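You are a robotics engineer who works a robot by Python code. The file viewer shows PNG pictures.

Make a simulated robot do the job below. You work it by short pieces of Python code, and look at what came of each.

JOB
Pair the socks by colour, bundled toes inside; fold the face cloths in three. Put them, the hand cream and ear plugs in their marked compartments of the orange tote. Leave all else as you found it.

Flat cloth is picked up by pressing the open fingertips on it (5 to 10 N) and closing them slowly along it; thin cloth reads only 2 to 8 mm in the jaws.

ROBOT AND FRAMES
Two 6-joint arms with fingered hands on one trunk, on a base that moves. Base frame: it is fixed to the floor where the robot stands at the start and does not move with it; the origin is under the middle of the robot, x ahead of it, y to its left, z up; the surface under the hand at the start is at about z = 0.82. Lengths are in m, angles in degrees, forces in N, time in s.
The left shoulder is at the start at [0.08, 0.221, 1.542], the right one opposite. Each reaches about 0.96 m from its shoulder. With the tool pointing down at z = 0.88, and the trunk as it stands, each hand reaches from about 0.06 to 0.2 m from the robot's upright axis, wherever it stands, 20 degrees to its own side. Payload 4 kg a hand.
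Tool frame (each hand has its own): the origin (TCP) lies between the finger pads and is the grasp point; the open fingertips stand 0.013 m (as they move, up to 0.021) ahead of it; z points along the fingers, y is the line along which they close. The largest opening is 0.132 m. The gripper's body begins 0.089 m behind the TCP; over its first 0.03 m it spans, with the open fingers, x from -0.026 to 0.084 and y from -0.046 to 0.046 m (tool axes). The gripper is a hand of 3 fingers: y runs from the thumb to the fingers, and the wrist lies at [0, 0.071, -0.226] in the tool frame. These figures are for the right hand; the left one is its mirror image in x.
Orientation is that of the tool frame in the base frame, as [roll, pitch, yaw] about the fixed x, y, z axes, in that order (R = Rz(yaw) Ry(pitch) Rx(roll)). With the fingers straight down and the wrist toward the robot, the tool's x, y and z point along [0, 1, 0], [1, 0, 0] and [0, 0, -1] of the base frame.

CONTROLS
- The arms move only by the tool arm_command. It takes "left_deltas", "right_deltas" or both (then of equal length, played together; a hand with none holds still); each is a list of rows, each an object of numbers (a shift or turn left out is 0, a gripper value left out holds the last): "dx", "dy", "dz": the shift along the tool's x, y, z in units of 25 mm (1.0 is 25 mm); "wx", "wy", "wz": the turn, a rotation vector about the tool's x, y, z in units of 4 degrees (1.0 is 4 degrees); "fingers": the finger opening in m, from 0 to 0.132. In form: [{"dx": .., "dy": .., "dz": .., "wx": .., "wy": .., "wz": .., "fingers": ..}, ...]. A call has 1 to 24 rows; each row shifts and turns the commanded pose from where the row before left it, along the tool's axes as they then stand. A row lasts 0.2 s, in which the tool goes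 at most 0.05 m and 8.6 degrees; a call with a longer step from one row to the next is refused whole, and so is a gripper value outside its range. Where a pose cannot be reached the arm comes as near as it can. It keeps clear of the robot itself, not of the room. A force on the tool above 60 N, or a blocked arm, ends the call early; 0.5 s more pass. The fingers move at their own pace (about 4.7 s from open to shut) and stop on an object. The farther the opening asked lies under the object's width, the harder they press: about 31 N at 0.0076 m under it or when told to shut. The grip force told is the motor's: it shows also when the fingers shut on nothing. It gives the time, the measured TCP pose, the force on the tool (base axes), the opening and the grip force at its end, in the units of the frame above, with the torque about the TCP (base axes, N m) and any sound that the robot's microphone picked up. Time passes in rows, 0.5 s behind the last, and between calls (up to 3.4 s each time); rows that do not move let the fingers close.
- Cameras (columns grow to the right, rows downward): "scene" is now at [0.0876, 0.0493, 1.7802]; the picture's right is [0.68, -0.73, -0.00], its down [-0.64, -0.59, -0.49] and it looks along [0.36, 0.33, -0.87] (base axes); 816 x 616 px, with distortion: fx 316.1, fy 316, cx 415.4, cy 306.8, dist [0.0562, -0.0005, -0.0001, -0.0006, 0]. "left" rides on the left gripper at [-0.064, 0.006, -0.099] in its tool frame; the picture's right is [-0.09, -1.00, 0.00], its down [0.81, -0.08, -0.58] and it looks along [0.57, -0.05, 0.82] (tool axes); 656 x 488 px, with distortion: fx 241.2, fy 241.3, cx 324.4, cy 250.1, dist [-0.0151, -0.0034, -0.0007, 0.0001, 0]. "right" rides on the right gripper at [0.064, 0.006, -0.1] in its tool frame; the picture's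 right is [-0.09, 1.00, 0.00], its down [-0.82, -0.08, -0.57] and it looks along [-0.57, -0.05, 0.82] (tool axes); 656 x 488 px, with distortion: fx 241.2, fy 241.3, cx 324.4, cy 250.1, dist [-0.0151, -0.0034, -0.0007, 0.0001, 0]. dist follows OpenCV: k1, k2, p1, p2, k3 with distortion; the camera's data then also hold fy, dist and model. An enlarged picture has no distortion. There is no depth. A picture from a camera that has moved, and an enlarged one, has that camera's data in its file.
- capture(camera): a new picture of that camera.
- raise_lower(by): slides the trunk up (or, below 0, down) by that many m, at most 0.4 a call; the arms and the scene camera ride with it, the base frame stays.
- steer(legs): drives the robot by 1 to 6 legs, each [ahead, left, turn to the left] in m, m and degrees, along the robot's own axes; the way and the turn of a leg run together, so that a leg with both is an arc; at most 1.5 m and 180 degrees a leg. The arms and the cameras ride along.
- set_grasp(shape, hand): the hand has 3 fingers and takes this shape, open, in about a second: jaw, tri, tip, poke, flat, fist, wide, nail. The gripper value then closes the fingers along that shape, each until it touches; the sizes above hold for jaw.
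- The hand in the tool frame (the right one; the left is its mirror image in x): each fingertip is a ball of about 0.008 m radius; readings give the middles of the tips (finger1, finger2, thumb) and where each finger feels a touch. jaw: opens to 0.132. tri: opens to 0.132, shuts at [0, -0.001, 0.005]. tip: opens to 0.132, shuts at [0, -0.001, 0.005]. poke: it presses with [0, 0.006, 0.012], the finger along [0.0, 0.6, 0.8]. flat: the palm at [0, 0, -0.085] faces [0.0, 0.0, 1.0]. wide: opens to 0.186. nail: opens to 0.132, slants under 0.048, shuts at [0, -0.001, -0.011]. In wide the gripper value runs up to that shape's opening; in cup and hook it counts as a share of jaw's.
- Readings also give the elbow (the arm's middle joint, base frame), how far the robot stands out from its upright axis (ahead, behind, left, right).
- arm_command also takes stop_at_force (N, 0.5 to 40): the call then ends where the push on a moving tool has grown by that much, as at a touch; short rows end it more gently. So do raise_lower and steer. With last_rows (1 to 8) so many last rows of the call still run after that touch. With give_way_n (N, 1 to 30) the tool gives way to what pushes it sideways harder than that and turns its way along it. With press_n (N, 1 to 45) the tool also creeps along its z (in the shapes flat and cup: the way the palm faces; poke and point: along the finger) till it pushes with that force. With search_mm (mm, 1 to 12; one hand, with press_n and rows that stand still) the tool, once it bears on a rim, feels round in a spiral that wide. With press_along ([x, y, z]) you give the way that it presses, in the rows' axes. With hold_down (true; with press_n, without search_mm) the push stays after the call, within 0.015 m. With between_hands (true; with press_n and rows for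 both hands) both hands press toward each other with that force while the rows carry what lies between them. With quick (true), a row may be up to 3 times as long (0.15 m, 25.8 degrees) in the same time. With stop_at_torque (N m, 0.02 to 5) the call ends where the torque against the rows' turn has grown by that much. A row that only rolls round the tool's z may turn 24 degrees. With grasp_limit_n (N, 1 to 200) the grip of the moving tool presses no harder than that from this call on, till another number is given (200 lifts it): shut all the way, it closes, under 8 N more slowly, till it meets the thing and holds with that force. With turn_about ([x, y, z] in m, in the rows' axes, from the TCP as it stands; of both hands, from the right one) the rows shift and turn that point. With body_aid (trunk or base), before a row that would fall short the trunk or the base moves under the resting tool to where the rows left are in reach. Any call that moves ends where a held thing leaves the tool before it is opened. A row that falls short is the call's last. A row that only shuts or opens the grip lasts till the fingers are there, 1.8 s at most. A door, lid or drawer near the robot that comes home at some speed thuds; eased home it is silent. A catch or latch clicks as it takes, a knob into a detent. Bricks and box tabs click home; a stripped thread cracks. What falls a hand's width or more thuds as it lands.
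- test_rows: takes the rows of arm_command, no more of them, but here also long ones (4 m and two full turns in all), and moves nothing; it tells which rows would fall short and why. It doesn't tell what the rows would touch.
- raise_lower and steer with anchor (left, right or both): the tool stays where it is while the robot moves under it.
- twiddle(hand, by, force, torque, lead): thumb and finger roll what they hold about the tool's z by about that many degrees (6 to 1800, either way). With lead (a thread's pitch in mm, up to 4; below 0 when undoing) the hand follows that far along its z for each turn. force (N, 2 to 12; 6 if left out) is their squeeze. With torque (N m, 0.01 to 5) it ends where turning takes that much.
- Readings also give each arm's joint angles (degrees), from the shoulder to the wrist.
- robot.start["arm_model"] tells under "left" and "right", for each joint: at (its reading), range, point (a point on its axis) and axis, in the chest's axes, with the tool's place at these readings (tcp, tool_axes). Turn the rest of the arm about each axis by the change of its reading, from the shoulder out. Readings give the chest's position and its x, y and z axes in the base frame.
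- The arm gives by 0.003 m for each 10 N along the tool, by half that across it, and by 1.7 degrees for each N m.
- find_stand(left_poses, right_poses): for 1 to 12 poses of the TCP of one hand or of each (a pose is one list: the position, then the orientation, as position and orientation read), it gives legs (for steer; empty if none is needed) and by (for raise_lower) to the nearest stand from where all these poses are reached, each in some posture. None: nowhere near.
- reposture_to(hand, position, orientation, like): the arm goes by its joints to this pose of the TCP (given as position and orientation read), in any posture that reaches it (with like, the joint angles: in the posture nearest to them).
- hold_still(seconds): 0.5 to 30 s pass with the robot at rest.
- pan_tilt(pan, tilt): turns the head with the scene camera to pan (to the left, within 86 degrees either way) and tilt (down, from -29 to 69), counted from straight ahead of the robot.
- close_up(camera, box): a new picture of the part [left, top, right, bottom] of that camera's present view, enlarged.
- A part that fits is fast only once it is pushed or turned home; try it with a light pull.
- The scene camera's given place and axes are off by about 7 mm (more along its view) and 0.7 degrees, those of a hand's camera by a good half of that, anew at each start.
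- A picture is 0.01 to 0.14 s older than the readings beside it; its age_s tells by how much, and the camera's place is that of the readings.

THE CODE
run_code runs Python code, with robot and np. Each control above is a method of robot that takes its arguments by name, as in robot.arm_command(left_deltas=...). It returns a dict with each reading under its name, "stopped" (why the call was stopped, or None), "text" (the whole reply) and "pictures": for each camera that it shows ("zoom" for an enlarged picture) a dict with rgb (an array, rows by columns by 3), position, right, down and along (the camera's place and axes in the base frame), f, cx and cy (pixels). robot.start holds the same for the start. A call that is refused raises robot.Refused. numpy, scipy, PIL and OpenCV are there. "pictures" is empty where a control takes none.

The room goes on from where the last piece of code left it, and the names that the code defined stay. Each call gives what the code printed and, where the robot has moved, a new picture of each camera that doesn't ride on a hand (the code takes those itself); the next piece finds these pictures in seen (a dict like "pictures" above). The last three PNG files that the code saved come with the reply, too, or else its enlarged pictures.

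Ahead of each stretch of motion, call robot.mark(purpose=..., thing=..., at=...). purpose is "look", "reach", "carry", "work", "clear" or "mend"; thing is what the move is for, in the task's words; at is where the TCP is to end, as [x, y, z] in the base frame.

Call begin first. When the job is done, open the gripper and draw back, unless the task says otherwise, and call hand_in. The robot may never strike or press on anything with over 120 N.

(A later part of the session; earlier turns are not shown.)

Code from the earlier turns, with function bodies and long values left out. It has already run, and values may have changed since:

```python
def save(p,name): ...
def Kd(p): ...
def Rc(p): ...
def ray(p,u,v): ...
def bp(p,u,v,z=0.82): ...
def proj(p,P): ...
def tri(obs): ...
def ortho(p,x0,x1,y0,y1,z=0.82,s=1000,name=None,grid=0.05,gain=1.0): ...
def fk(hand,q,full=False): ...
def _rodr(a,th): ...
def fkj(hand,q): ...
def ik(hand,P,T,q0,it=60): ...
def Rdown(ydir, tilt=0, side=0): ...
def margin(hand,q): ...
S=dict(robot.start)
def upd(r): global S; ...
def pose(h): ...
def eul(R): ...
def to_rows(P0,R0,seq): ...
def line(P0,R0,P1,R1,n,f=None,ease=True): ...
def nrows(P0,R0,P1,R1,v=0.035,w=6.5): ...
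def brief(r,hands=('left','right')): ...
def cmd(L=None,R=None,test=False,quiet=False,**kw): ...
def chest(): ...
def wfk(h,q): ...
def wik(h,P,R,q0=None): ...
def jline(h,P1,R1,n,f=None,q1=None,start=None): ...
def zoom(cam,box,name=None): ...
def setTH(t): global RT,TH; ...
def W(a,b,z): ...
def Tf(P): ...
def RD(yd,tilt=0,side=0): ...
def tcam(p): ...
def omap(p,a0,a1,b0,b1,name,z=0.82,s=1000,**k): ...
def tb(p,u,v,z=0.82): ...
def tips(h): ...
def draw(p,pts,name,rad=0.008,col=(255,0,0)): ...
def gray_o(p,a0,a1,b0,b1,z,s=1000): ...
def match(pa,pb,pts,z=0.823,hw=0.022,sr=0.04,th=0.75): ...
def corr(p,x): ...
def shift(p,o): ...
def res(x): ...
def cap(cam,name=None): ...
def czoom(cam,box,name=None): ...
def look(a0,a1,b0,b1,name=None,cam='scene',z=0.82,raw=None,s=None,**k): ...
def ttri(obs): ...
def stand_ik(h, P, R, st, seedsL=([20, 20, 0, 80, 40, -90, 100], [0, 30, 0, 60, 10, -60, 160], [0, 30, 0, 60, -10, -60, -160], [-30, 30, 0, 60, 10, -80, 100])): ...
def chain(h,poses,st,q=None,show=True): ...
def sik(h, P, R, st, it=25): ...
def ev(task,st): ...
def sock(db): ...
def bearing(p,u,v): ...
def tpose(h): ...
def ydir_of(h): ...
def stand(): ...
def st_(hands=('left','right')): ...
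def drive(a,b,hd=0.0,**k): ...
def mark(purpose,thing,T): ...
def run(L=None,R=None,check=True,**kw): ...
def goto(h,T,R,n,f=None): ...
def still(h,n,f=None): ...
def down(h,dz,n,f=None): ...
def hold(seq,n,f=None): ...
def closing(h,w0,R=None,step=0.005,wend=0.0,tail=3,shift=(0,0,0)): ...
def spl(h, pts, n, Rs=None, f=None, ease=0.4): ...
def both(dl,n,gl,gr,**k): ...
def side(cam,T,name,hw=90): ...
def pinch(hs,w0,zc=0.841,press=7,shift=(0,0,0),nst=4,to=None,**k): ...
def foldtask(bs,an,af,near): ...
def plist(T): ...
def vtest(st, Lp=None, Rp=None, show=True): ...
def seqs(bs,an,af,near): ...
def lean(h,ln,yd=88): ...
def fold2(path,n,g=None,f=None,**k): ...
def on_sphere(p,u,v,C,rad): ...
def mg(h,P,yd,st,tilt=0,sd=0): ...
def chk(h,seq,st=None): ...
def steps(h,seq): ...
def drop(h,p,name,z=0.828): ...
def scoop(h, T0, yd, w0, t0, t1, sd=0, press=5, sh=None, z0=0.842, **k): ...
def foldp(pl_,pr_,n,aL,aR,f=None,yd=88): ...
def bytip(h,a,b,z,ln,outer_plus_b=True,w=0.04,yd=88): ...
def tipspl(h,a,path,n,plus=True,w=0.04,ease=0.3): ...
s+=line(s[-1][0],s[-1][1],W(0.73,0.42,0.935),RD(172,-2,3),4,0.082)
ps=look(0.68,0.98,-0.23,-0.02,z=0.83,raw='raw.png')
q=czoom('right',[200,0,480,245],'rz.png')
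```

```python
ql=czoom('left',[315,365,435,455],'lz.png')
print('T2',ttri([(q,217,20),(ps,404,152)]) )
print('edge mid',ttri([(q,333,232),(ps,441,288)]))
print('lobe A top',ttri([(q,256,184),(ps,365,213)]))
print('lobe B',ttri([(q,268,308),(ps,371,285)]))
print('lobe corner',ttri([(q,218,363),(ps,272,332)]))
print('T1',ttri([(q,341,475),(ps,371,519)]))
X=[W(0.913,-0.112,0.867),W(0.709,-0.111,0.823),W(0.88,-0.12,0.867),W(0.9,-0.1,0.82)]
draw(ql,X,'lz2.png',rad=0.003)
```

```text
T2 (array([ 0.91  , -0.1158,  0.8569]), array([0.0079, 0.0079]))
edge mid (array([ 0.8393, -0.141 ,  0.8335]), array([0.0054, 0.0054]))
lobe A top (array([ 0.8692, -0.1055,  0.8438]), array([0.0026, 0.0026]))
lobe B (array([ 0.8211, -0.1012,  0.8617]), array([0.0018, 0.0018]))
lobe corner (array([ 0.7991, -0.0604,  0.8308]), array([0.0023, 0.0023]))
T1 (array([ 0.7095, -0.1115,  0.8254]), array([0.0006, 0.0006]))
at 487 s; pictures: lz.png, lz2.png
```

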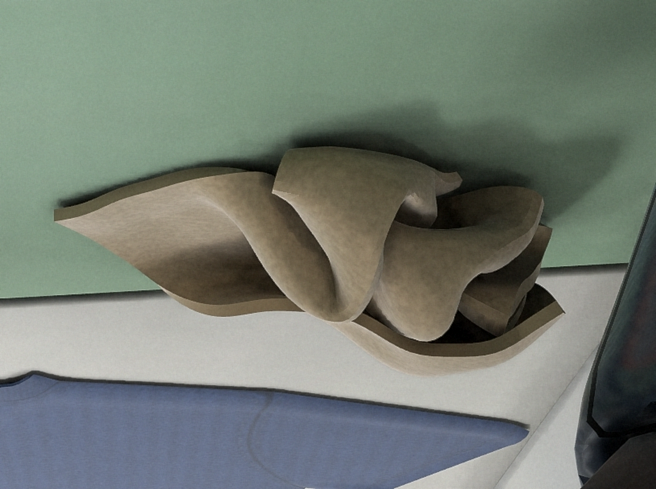

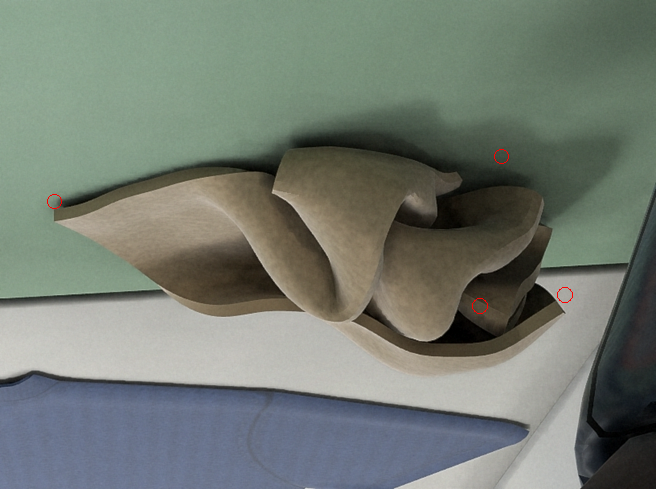

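```python
def thumb_at(T,R,w):
    return tuple(Tf(W(*T)-R@np.array([0,-(w/2+0.009),0.004])))
R2=RD(-97,40,14);w2=0.034
T=thumb_at((0.902,-0.083,0.868),R2,w2);print(np.round(T,3))
s=spl('right',[(0.865,-0.092,0.955),T],12,Rs=R2,f=w2)
print(chk('right',s),steps('right',s))
P,R,_=s[-1]
for nm,v in (('cam',[0.09,0.006,-0.10]),('wrist',[0,0.071,-0.226]),('thumb knuckle',[0,-0.058,-0.033]),('f1',[0.012,0.025,0.005]),('f2',[-0.012,0.025,0.005]),('thumb base',[0,-0.05,-0.09])):
    print(nm,Tf(P+R@np.array(v)).round(3))
T=thumb_at((0.902,-0.13,0.857),R2,w2);print(mg('right',T,-97,stand(),40,14))
```

```text
[ 0.899 -0.1    0.888]
[21, 22, 24, 26, 28, 30, 33, 36, 39, 42, 46, 48] (np.float64(0.014), np.float64(4.1))
cam [ 0.97  -0.037  0.983]
wrist [ 0.855 -0.008  1.101]
thumb knuckle [ 0.899 -0.035  0.875]
f1 [ 0.909 -0.122  0.902]
f2 [ 0.886 -0.123  0.898]
thumb base [ 0.889 -0.004  0.922]
50
at 487 s; pictures: none, as the robot has not moved
```

```python
R2=RD(-80,40,10)
T=thumb_at((0.893,-0.086,0.866),R2,w2);print(np.round(T,3))
mark('reach','tan face cloth (raised corner)',T)
s=spl('right',[(0.865,-0.092,0.955),T],12,Rs=R2,f=w2)
print(chk('right',s),steps('right',s))
P,R,_=s[-1]
for nm,v in (('cam',[0.09,0.006,-0.10]),('wrist',[0,0.071,-0.226]),('thumb knuckle',[0,-0.058,-0.033]),('f1',[0.012,0.025,0.005]),('f2',[-0.012,0.025,0.005])):
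    print(nm,Tf(P+R@np.array(v)).round(3))
r=run(None,s)
pr=cap('right','r.png');q=czoom('right',[220,130,440,295],'rz.png')
ql=czoom('left',[335,375,435,450],'lz.png')
```

```text
[ 0.895 -0.103  0.886]
[21, 21, 23, 24, 26, 27, 30, 32, 35, 38, 41, 44] (np.float64(0.014), np.float64(4.5))
cam [ 0.954 -0.023  0.977]
wrist [ 0.841 -0.023  1.102]
thumb knuckle [ 0.878 -0.04   0.873]
f1 [ 0.911 -0.122  0.9  ]
f2 [ 0.889 -0.128  0.896]
t: 490.4 | right joints allow a turn about the tool's z of: [70.0, -60.0] | stops so far: 1
right T [ 0.8951 -0.1031  0.8857] yd -80.1 z [ 0.28 -0.59 -0.76] F [ 0.7  1.  -0.5] w 0.0336 g 0.0 q [-11.1, 19.9, 0.0, 59.7, 0.4, -71.8, 84.7]
at 490 s; pictures: scene, r.png, rz.png, lz.png
```

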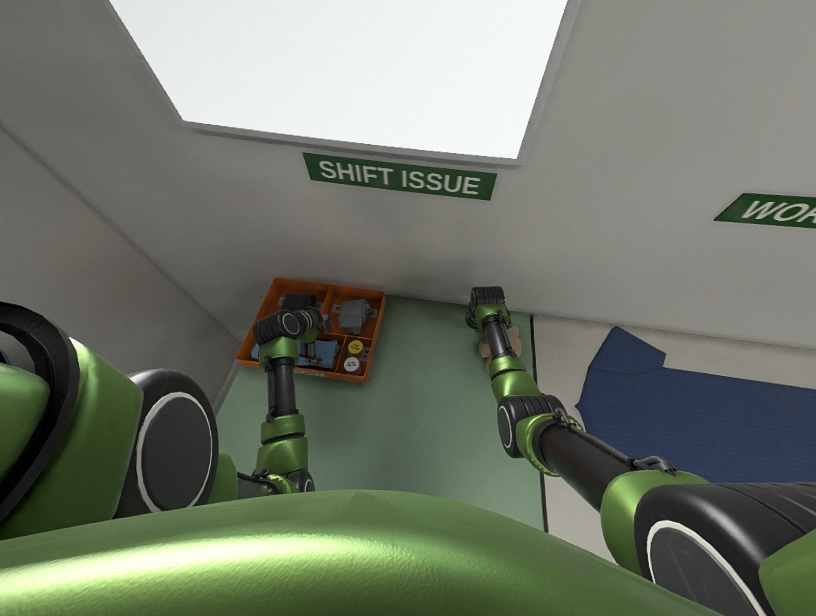

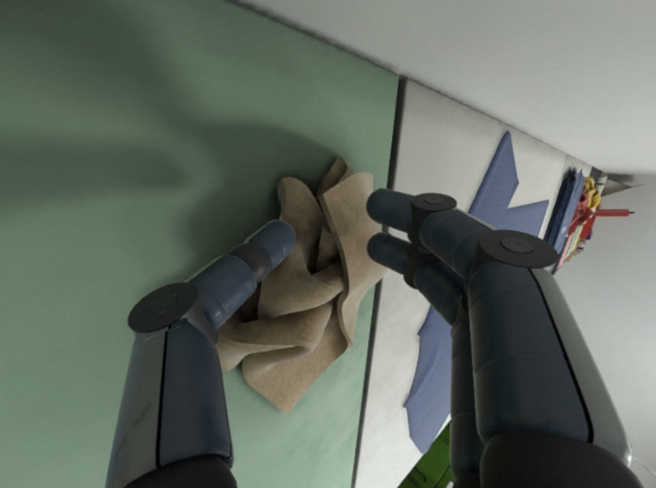

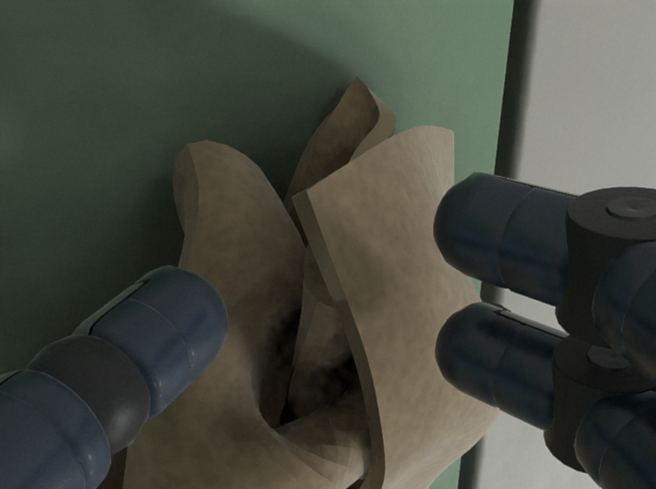

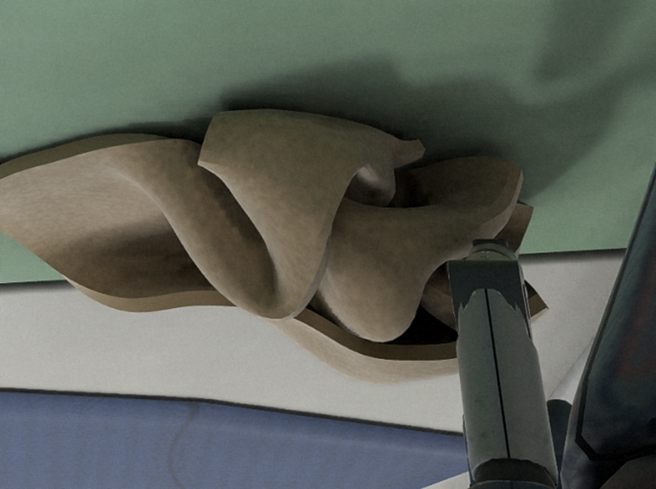

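```python
print('T2',ttri([(q,306,192),(ql,549,307)]),proj(q,W(0.913,-0.112,0.867)))
print('T1 check',proj(ql,W(0.7095,-0.1115,0.824)))
print('inner corner',ttri([(q,357,77),(ql,533,207)]))
print('lobe tip',ttri([(q,190,145),(ql,522,172)]))
print('lobe A',ttri([(q,340,470),(ql,385,340)]))
for z in (0.865,0.87,0.875): print(z,'edge',tb(q,345,298,z).round(3),tb(q,375,400,z).round(3),'side',tb(q,350,163,z).round(3),tb(q,420,127,z).round(3))
for z in (0.835,0.845,0.855): print(z,'wall',tb(q,305,250,z).round(3),tb(q,290,400,z).round(3),'lobe',tb(q,250,160,z).round(3),tb(q,230,300,z).round(3))
path=[W(0.893+0.013*t,-0.086-0.044*t,0.866-0.008*t) for t in np.linspace(0,1,4)]
draw(q,path,'rz.png');draw(ql,path[-1:],'lz.png')
```

```text
T2 (array([ 0.9126, -0.1102,  0.8721]), array([0.0019, 0.0019])) [[301.52906354 195.95780916]]
T1 check [[-61.13925432 178.38372932]]
inner corner (array([ 0.9332, -0.1608,  0.8279]), array([0.0024, 0.0024]))
lobe tip (array([ 0.9175, -0.1107,  0.8323]), array([0.0022, 0.0022]))
lobe A (array([ 0.8579, -0.1195,  0.8753]), array([0.0022, 0.0022]))
0.865 edge [ 0.892 -0.126  0.865] [ 0.867 -0.136  0.865] side [ 0.918 -0.125  0.865] [ 0.925 -0.143  0.865]
0.87 edge [ 0.894 -0.121  0.87 ] [ 0.87  -0.131  0.87 ] side [ 0.919 -0.12   0.87 ] [ 0.925 -0.138  0.87 ]
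0.875 edge [ 0.896 -0.116  0.875] [ 0.873 -0.126  0.875] side [ 0.919 -0.116  0.875] [ 0.925 -0.132  0.875]
0.835 wall [ 0.895 -0.139  0.835] [ 0.857 -0.136  0.835] lobe [ 0.917 -0.123  0.835] [ 0.886 -0.118  0.835]
0.845 wall [ 0.898 -0.131  0.845] [ 0.862 -0.128  0.845] lobe [ 0.917 -0.116  0.845] [ 0.889 -0.111  0.845]
0.855 wall [ 0.9   -0.123  0.855] [ 0.868 -0.12   0.855] lobe [ 0.918 -0.109  0.855] [ 0.892 -0.105  0.855]
at 490 s; pictures: rz.png, lz.png
```

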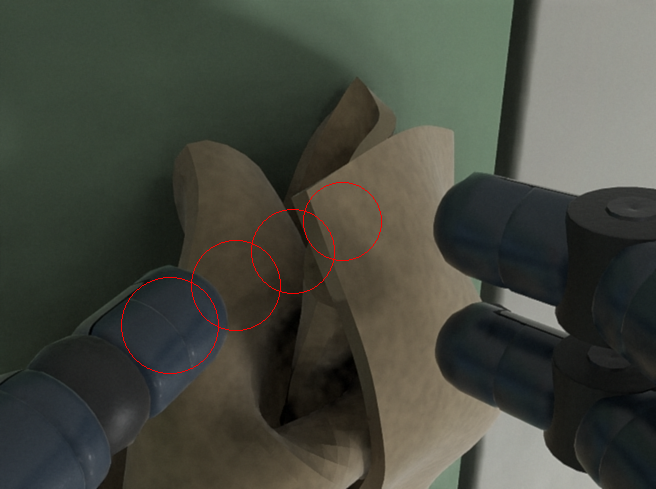

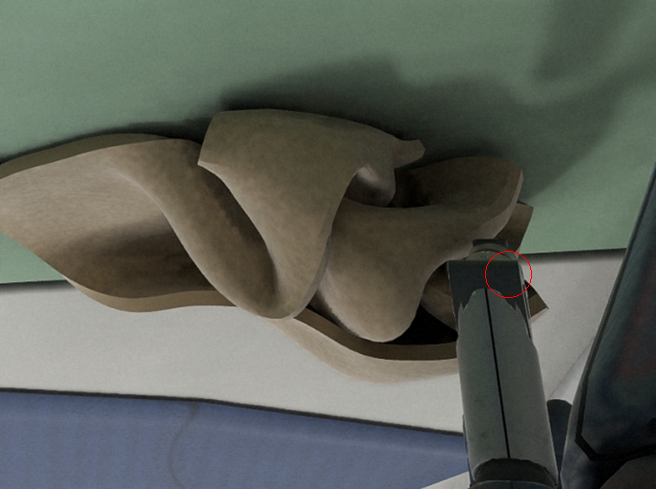

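```python
pts=[(0.902,-0.102,0.857),(0.907,-0.116,0.857),(0.907,-0.125,0.867),(0.907,-0.135,0.882)]
T=[thumb_at(x,R2,w2) for x in pts]
mark('reach','tan face cloth (raised corner)',T[-1])
s=spl('right',T,11,ease=0.2)
print(chk('right',s))
r=run(None,s)
pr=cap('right','r.png');q=czoom('right',[220,130,440,295],'rz.png')
ql=czoom('left',[335,375,435,450],'lz.png')
```

```text
[45, 45, 46, 46, 47, 47, 45, 44, 43, 42, 41]
t: 493.2 | right joints allow a turn about the tool's z of: [70.0, -70.0] | stops so far: 1
right T [ 0.9095 -0.1526  0.9018] yd -80.1 z [ 0.28 -0.59 -0.76] F [ 0.8  1.  -0.7] w 0.0336 g 0.1 q [-5.2, 20.4, 0.0, 61.7, 1.3, -74.5, 78.6]
at 493 s; pictures: scene, r.png, rz.png, lz.png
```

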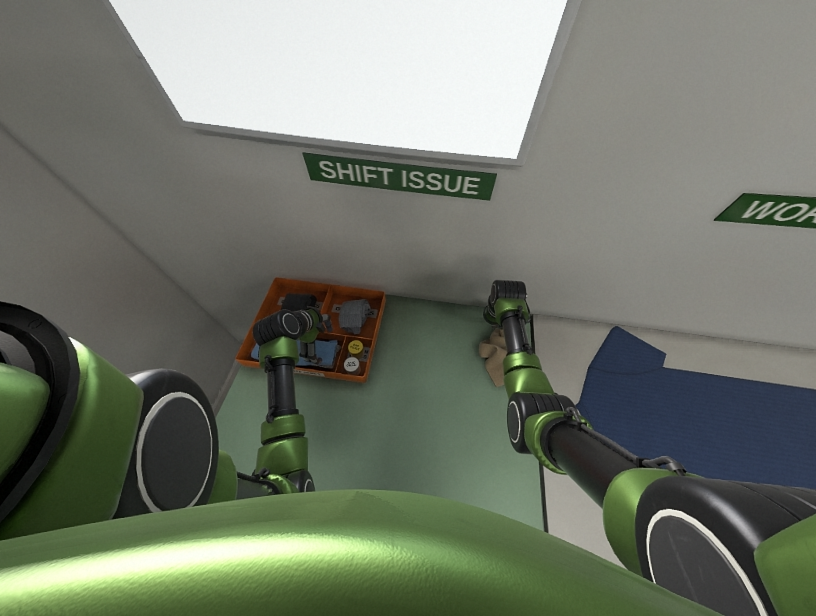

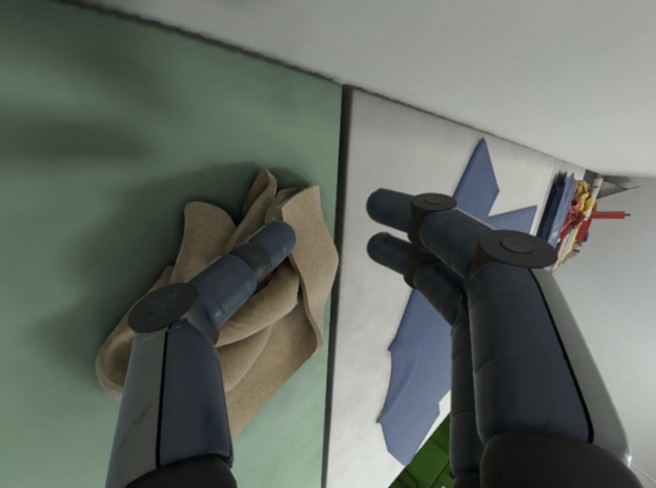

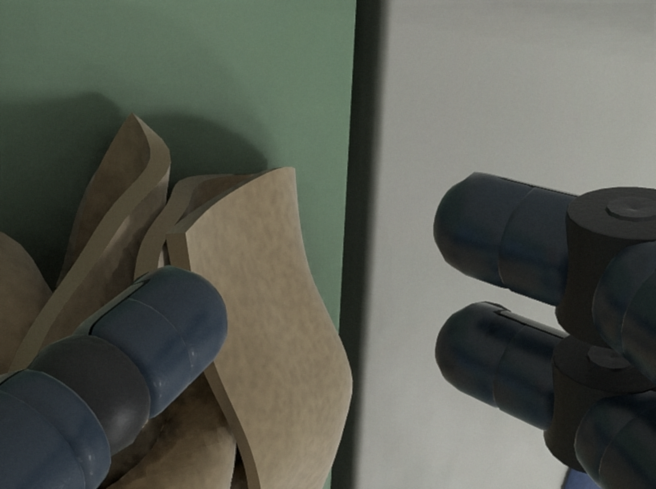

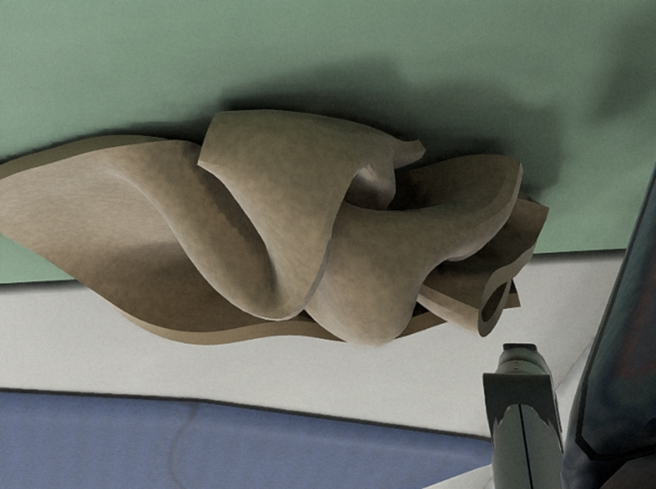

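```python
print('T2',ttri([(q,186,233),(ql,520,305)]))
print('inner top',ttri([(q,20,370),(ql,485,335)]))
ps=look(0.68,0.98,-0.25,-0.02,z=0.83,raw='raw.png')
q1=czoom('right',[150,140,400,440],'rz.png')
for z in (0.85,0.86,0.87): print(z,tb(q,186,233,z).round(3),tb(q,293,168,z).round(3),tb(q,225,400,z).round(3),tb(q,352,380,z).round(3))
print(np.array([Tf(t) for t in tips('right')]).round(3))
```

```text
T2 (array([ 0.9159, -0.1525,  0.86  ]), array([0.0023, 0.0023]))
inner top (array([ 0.8953, -0.1159,  0.8748]), array([0.0065, 0.0065]))
0.85 [ 0.916 -0.157  0.85 ] [ 0.929 -0.185  0.85 ] [ 0.875 -0.166  0.85 ] [ 0.872 -0.208  0.85 ]
0.86 [ 0.918 -0.151  0.86 ] [ 0.93  -0.177  0.86 ] [ 0.88 -0.16  0.86] [ 0.877 -0.198  0.86 ]
0.87 [ 0.92  -0.146  0.87 ] [ 0.931 -0.17   0.87 ] [ 0.885 -0.154  0.87 ] [ 0.882 -0.189  0.87 ]
[[ 0.926 -0.171  0.917]
 [ 0.903 -0.177  0.912]
 [ 0.908 -0.135  0.882]]
at 493 s; pictures: raw.png, rz.png
```

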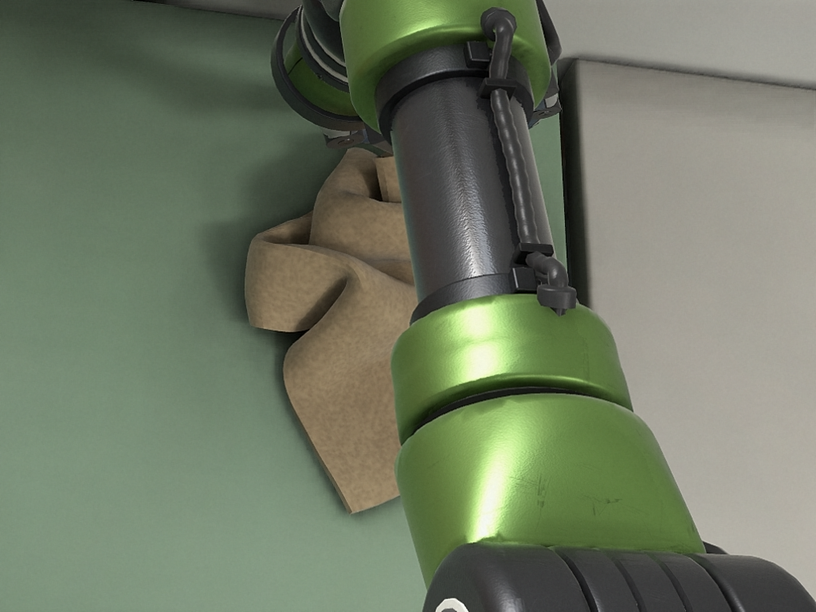

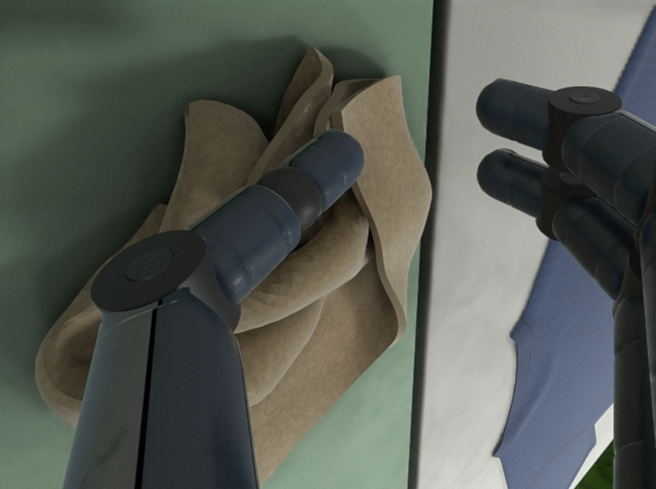

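```python
R3=RD(-83,4,8);w3=0.058
T=thumb_at((0.897,-0.141,0.882),R3,w3);print(np.round(T,3))
mark('mend','tan face cloth (corner slid off)',(T[0],T[1],0.858))
s=spl('right',[(0.903,-0.166,0.902),T],7,Rs=R3,f=w3)
print(chk('right',s),steps('right',s))
r=run(None,s)
pr=cap('right','r.png');q=czoom('right',[220,130,460,310],'rz.png')
Tp=tips('right').copy();Tp[:,2]-=0.03
draw(q,list(Tp),'rz.png')
ql=czoom('left',[335,375,435,450],'lz.png')
```

```text
[ 0.901 -0.178  0.889]
[39, 37, 35, 32, 31, 30, 30] (np.float64(0.006), np.float64(6.2))
t: 495.3 | right joints allow a turn about the tool's z of: [90.0, -250.0] | stops so far: 1
right T [ 0.9015 -0.1789  0.8882] yd -83.2 z [ 0.15 -0.05 -0.99] F [ 0.4  0.3 -0.8] w 0.0573 g 0.0 q [12.8, 27.1, 0.0, 51.1, 36.1, -85.8, 62.0]
at 495 s; pictures: scene, r.png, rz.png, lz.png
```

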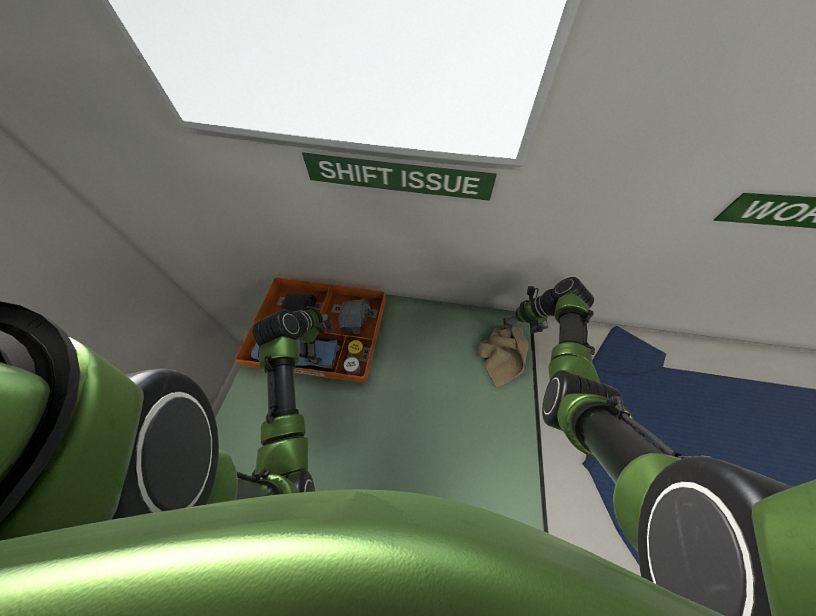

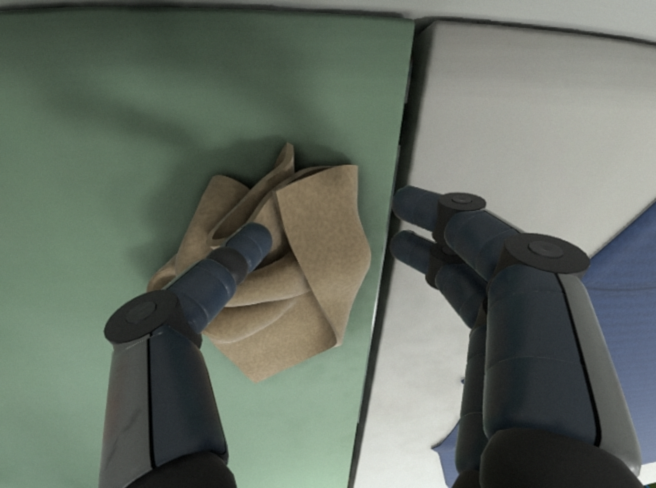

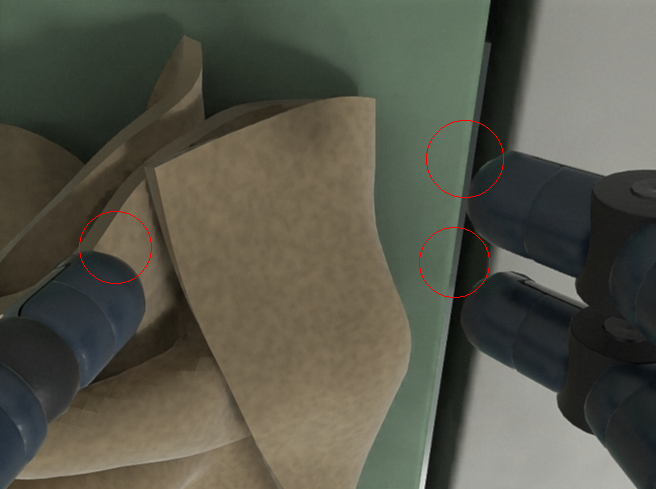

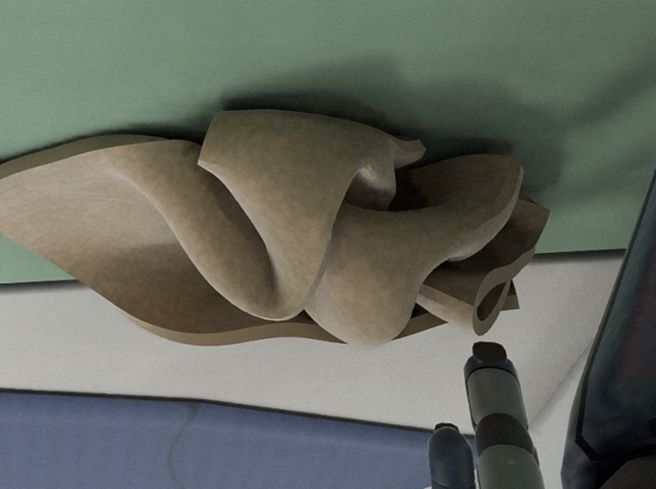

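```python
T=thumb_at((0.890,-0.143,0.850),R3,w3);print(np.round(T,3))
mark('mend','tan face cloth (corner slid off)',(T[0],T[1]-0.012,0.86))
s=spl('right',[(T[0]+0.001,T[1]+0.001,0.876),T],6)
r=run(None,s,grasp_limit_n=16)
q=czoom('right',[220,130,460,310],'rz0.png')
```

```text
[ 0.894 -0.18   0.857]
t: 496.8 | right joints allow a turn about the tool's z of: [90.0, -40.0] | stops so far: 1
right T [ 0.8934 -0.1799  0.8572] yd -83.2 z [ 0.15 -0.05 -0.99] F [0.4 0.8 0.4] w 0.0573 g 0.1 q [13.1, 28.3, 0.0, 43.6, 36.5, -80.9, 58.0]
at 497 s; pictures: scene, rz0.png
```

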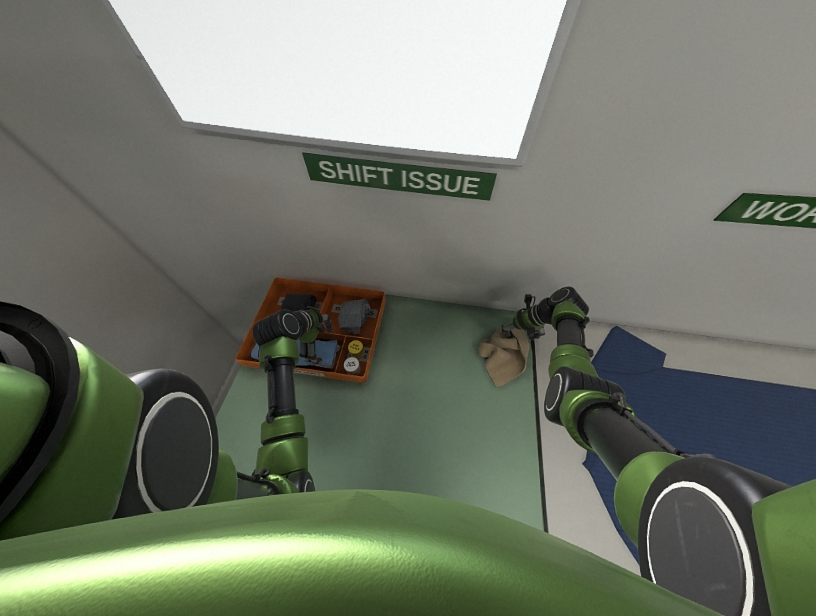

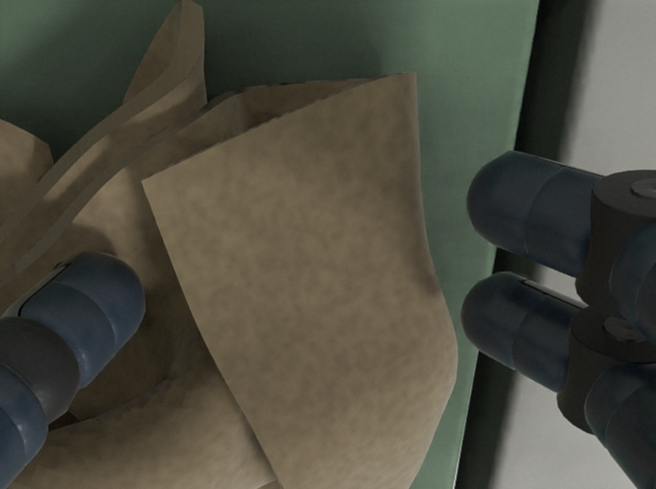

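```python
P,R=pose('right')
ws=np.linspace(0.052,0.012,9);s=[]
for i,w in enumerate(ws):
    t=(i+1)/len(ws)
    s.append((P+W(0.002*t,-0.011*t,-0.004*min(1,3*t)+0.002*max(0,3*t-2)),R,float(w)))
s=hold(s,2,0.0)
r=run(None,s,grasp_limit_n=16)
pr=cap('right','r.png');q=czoom('right',[220,130,460,310],'rz.png')
ps=look(0.68,0.98,-0.25,-0.02,z=0.83,raw='raw.png')
```

```text
t: 499.8 | left_mean force: [-0.01, -0.6, -1.0] | right_mean force: [-0.03, 0.92, -0.65] | right joints allow a turn about the tool's z of: [100.0, -30.0] | stops so far: 1
right T [ 0.8957 -0.1911  0.855 ] yd -83.2 z [ 0.15 -0.05 -0.99] F [ 0.2  0.9 -0.7] w 0.0122 g 16.0 q [14.2, 29.8, 0.0, 40.6, 36.4, -80.3, 56.3]
at 500 s; pictures: scene, r.png, rz.png, raw.png
```

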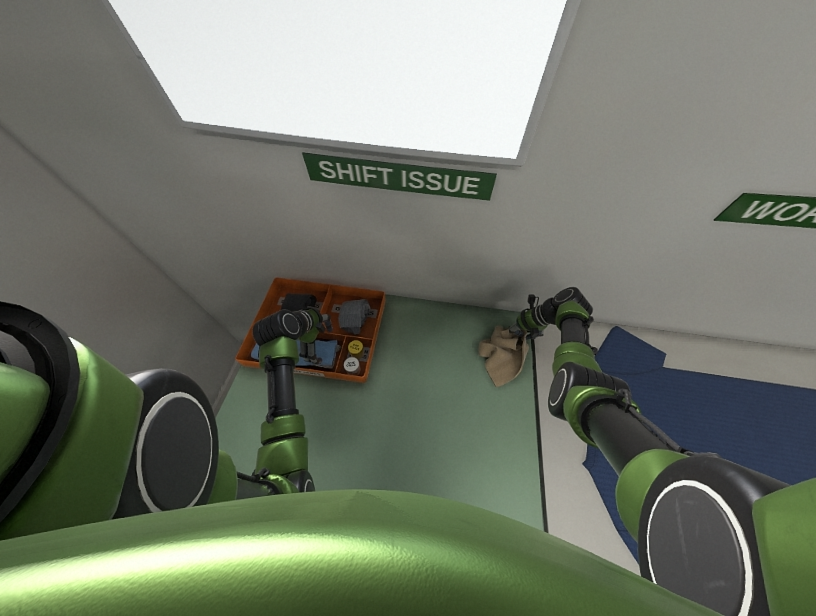

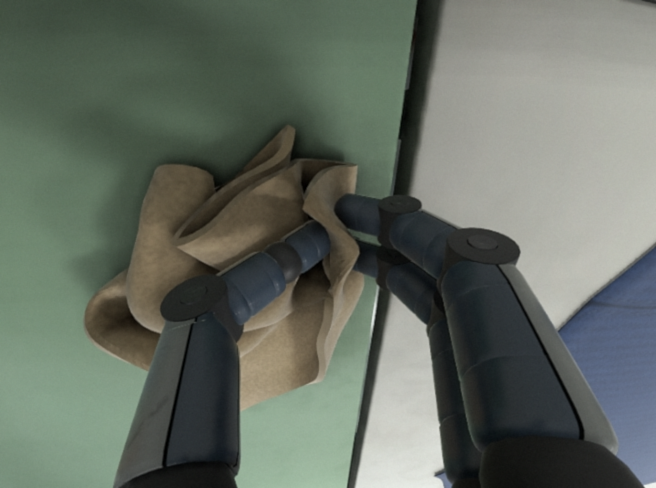

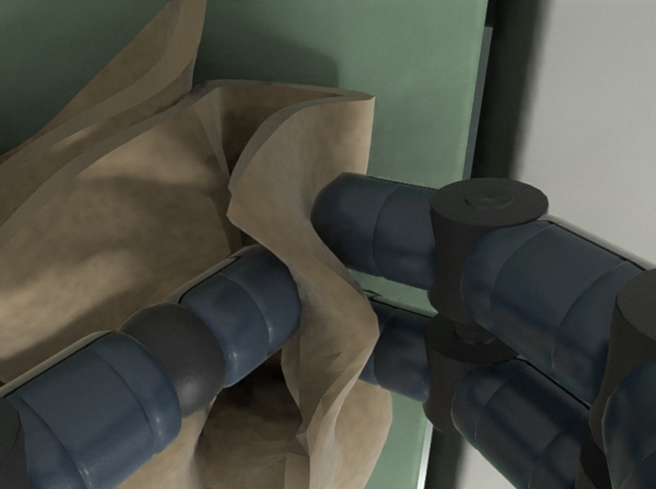

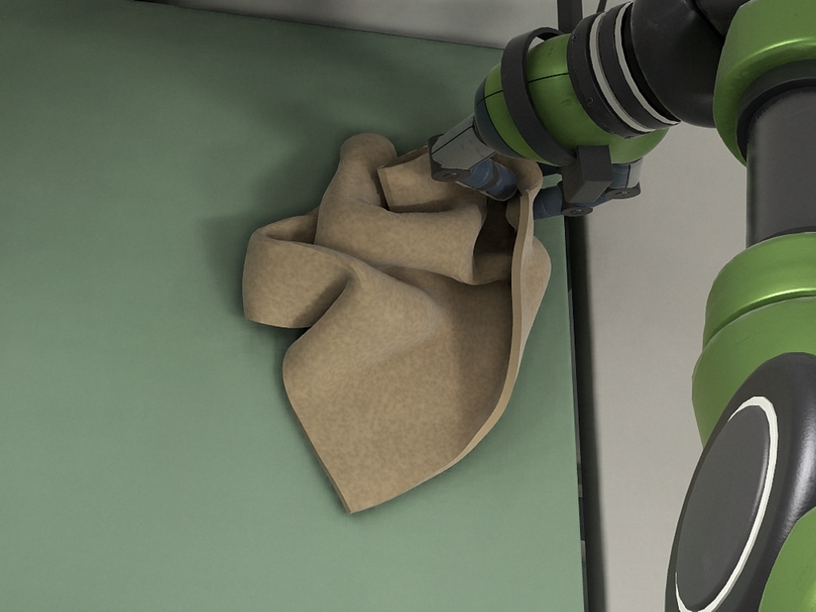

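```python
c=tb(ps,352,513,0.824);e=tb(ps,440,474,0.824);e2=tb(ps,288,392,0.824)
print(c.round(4),e.round(4),e2.round(4))
u=(e-c)[:2];u/=np.linalg.norm(u);n=np.array([-u[1],u[0]]);print(u,n,np.degrees(np.arctan2(n[1],n[0])))
yd=36;dy=np.array([np.cos(np.radians(yd)),np.sin(np.radians(yd))])
th=c[:2]+0.036*u+0.0*n;TL=th+0.027*dy;print('TCP',TL)
st=stand()
for tl,sd in((3,-6),(4,-10),(5,-12),(6,-14)):
    print(tl,sd,mg('left',(TL[0],TL[1],0.835),yd,st,tl,sd),mg('left',(TL[0]+0.013,TL[1]+0.009,0.835),yd,st,tl,sd),[mg('left',(TL[0]+0.013,TL[1]+0.009,0.835),yd,(st[0],st[1],0,z),tl,sd) for z in(1.51,1.49)])
```

```text
[ 0.7102 -0.1138  0.824 ] [ 0.737 -0.158  0.824] [ 0.7697 -0.0803  0.824 ]
[ 0.5181258  -0.85530442] [0.85530442 0.5181258 ] 31.206617702466296
TCP [ 0.75070389 -0.12868808]
3 -6 -12 -13 [-7, -3]
4 -10 -8 -9 [-3, 24]
5 -12 -7 -7 [10, 31]
6 -14 -5 -6 [24, 35]
at 500 s; pictures: none, as the robot has not moved
```

```python
RL=RD(36,4,-10)
mark('reach','tan face cloth (flat corner)',(TL[0],TL[1],0.85))
s=spl('left',[(0.72,0.33,0.965),(0.69,0.15,0.965),(0.705,-0.02,0.94),(0.738,-0.113,0.918)],24,Rs=[RD(150,0,0),RD(102,4,-5),RD(58,7,-10),RD(38,7,-12)],f=0.038,ease=0.5)
print(chk('left',s),steps('left',s))
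r=cmd(s,None,test=True)
st2=(st[0],st[1],st[2],1.49)
vtest(st2,[((0.72,0.33,0.92),Rdown(150)),((0.69,0.15,0.92),Rdown(102,4,-5)),((0.705,-0.02,0.89),Rdown(58,7,-10)),((0.738,-0.113,0.866),Rdown(38,7,-12)),((TL[0],TL[1],0.835),Rdown(36,4,-10)),((TL[0]+0.013,TL[1]+0.009,0.835),Rdown(36,4,-10))],[(tpose('right')[0],tpose('right')[1])]*6)
P=W(TL[0]+0.013,TL[1]+0.009,0.835)
print('left cam',Tf(P+RL@np.array([-0.075,0.006,-0.1])).round(3),'wrist',Tf(P+RL@np.array([0,0.071,-0.226])).round(3))
P,R=pose('right');print('right body',Tf(P+R@np.array([0,0,-0.1])).round(3),'block',Tf(P+R@np.array([-0.055,0,-0.09])).round(3),'wrist',Tf(P+R@np.array([0,0.071,-0.226])).round(3),'elbow',Tf(S['right_elbow']).round(3))
```

```text
[28, 29, 30, 31, 32, 35, 35, 35, 35, 36, 36, 38, 37, 36, 35, 35, 34, 33, 33, 33, 33, 34, 35, 35] (np.float64(0.029), np.float64(7.6))
every row is in reach
left fingertips at the last pose, as now bent (base frame): [[0.783, 0.1, 0.919], [0.765, 0.115, 0.913], [0.714, 0.03, 0.905]]
(np.float64(0.2753), np.float64(0.1023), 0.1, 1.49) every row is in reach
left cam [ 0.795 -0.166  0.947] wrist [ 0.785 -0.055  1.062]
right body [ 0.881 -0.186  0.954] block [ 0.828 -0.193  0.936] wrist [ 0.871 -0.249  1.083] elbow [ 0.568 -0.173  1.235]
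at 500 s; pictures: scene
```

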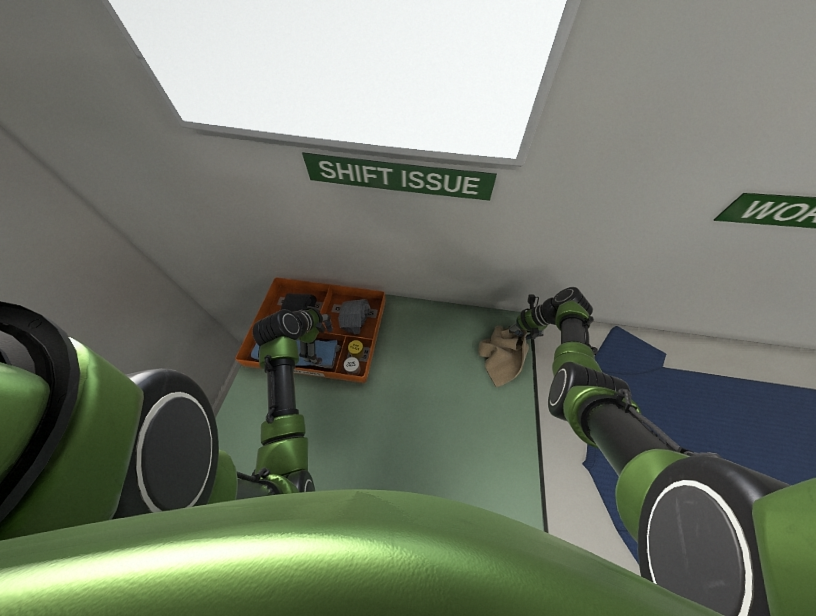

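```python
r=run(s,None)
r=upd(robot.raise_lower(by=-0.05,anchor='right'));print(r['stopped'],stand());st_()
pl=cap('left','l.png')
omap(pl,0.68,0.84,-0.21,-0.04,'ol.png',z=0.824,s=5000,gain=1.3)
ps=look(0.68,0.98,-0.25,-0.02,z=0.88,raw='raw.png')
```

```text
t: 506.0 | left joints allow a turn about the tool's z of: [70.0, -80.0] | stops so far: 1
left T [ 0.7376 -0.1123  0.9152] yd 38.2 z [ 0.22 -0.08 -0.97] F [-0.5  0.1 -1.2] w 0.0374 g 0.0 q [-44.0, 26.1, 0.0, 57.4, 34.7, -79.8, 72.0]
None (np.float64(0.2753), np.float64(0.1023), 0.1, 1.4918)
left T [ 0.7382 -0.1124  0.8651] yd 38.2 z [ 0.22 -0.08 -0.97] F [ 0.   0.1 -0.7] w 0.0374 g 0.1 q [-44.0, 26.2, 0.0, 57.0, 34.7, -79.7, 71.9]
right T [ 0.8954 -0.1919  0.8554] yd -83.2 z [ 0.15 -0.05 -0.99] F [ 0.5  0.3 -0.9] w 0.0118 g 15.7 q [14.2, 25.2, 0.0, 57.1, 35.8, -89.9, 63.3]
at 507 s; pictures: scene, l.png, ol.png, raw.png
```

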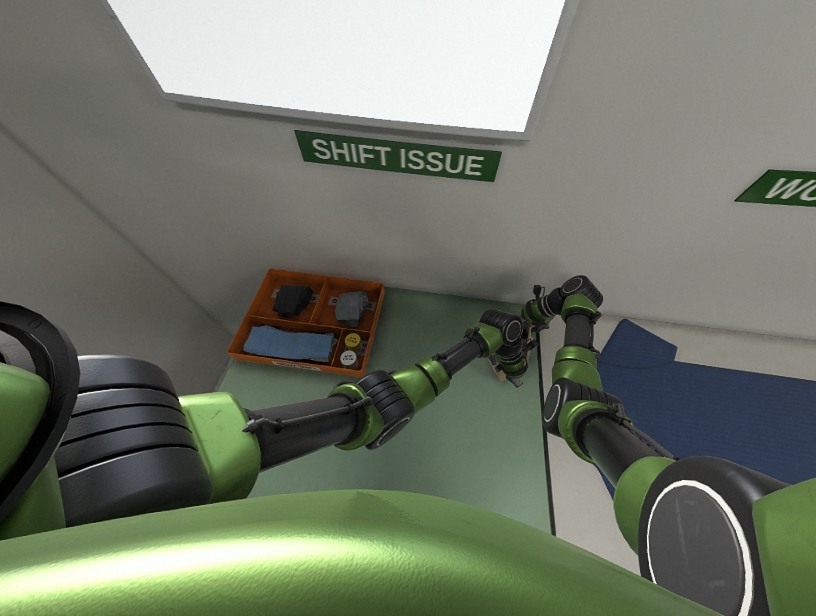

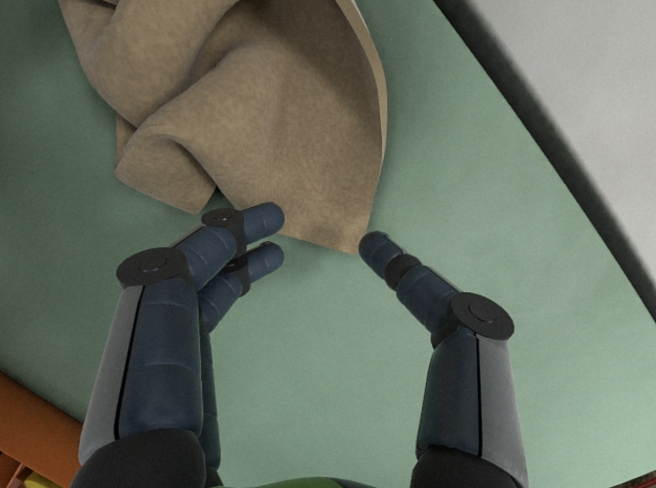

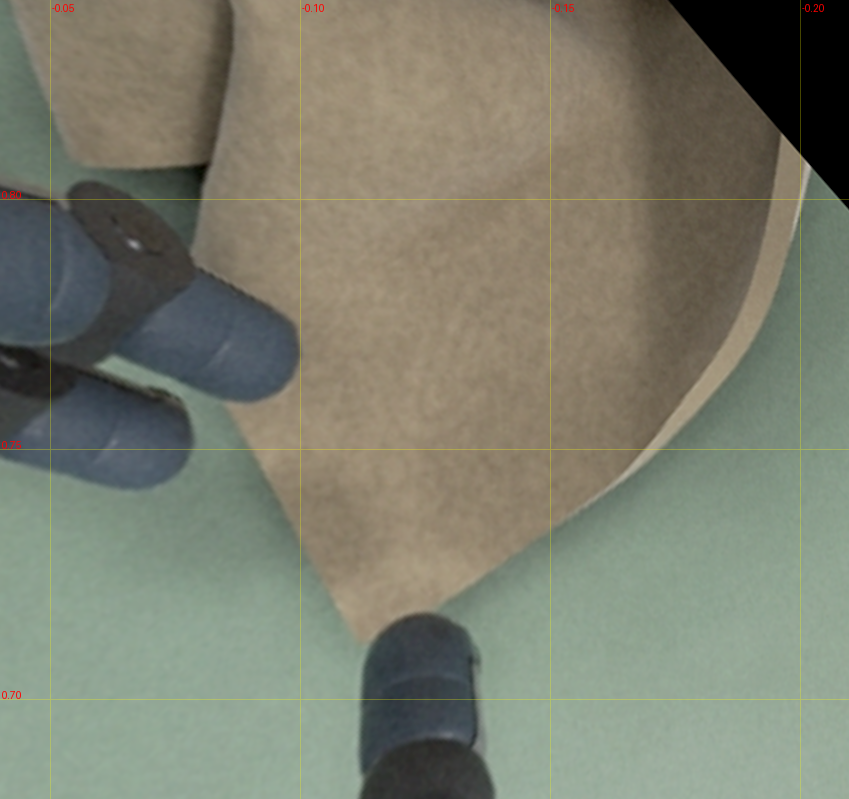

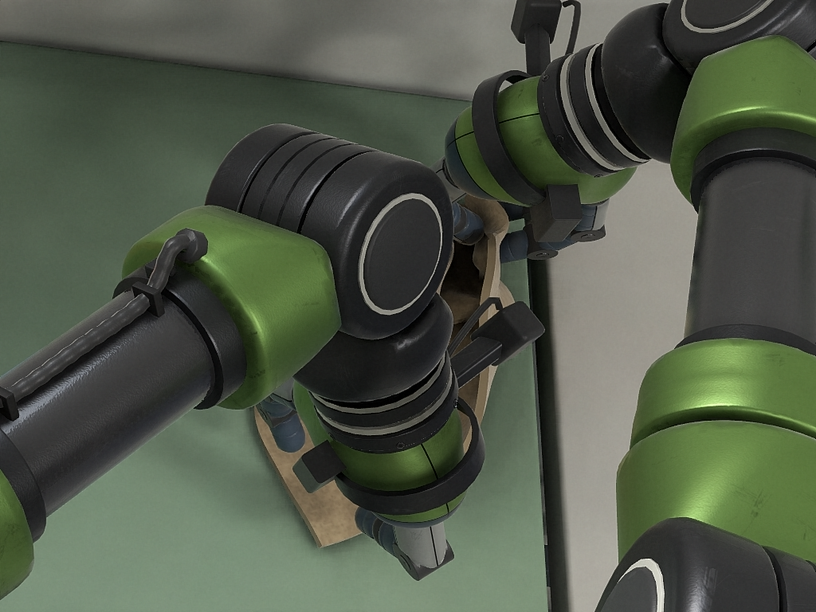

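```python
mark('reach','tan face cloth (flat corner)',(0.759,-0.118,0.835))
sL=spl('left',[(0.7475,-0.126,0.851)],5,Rs=RD(35,5,-9))
sR=spl('right',[(0.898,-0.193,0.864)],5,Rs=RD(-86,-7,6))
print(chk('left',sL),chk('right',sR))
r=run(sL,sR)
pl=cap('left');drop('left',pl,'l0.png')
s=scoop('left',(0.7475,-0.126),35,0.038,5,7,sd=-9)
print(chk('left',s))
r=run(s,None,press_n=6,grasp_limit_n=16)
pl=cap('left','l.png');q2=czoom('left',[230,150,450,315],'lz.png');st_()
```

```text
[36, 36, 37, 38, 35] [25, 24, 24, 23, 23]
t: 509.2 | left joints allow a turn about the tool's z of: [20.0, -90.0] | right joints allow a turn about the tool's z of: [100.0, -90.0] | stops so far: 1
left T [ 0.7472 -0.1259  0.8515] yd 34.9 z [ 0.17 -0.08 -0.98] F [-0.1  0.  -0.8] w 0.0374 g 0.1 q [-43.5, 34.4, 0.0, 41.1, 36.7, -77.9, 65.7]
right T [ 0.8986 -0.1925  0.8637] yd -86.2 z [ 0.1   0.13 -0.99] F [ 0.2  0.4 -1.3] w 0.0117 g 16.2 q [18.2, 30.7, 0.0, 47.2, 45.3, -92.9, 62.2]
[34, 31, 31, 31, 31, 31, 31, 31, 31, 31, 31, 31, 31]
t: 512.4 | left_mean force: [-1.14, -0.83, 5.49] | right_mean force: [0.13, 0.52, -0.71] | left joints allow a turn about the tool's z of: [0.0, -90.0] | stops so far: 1
left T [ 0.7619 -0.1193  0.8342] yd 35.1 z [ 0.18 -0.06 -0.98] F [-1.3 -0.3  6.2] w 0.0136 g 15.7 q [-42.7, 39.4, 0.0, 29.0, 36.0, -72.3, 61.6]
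left T [ 0.7619 -0.1193  0.8342] yd 35.1 z [ 0.18 -0.06 -0.98] F [-1.3 -0.3  6.2] w 0.0136 g 15.7 q [-42.7, 39.4, 0.0, 29.0, 36.0, -72.3, 61.6]
right T [ 0.8983 -0.1924  0.8637] yd -86.1 z [ 0.1   0.13 -0.99] F [ 0.3  0.5 -0.6] w 0.0117 g 16.2 q [18.2, 30.8, 0.0, 47.0, 45.3, -92.9, 62.1]
at 512 s; pictures: scene, l0.png, l.png, lz.png
```

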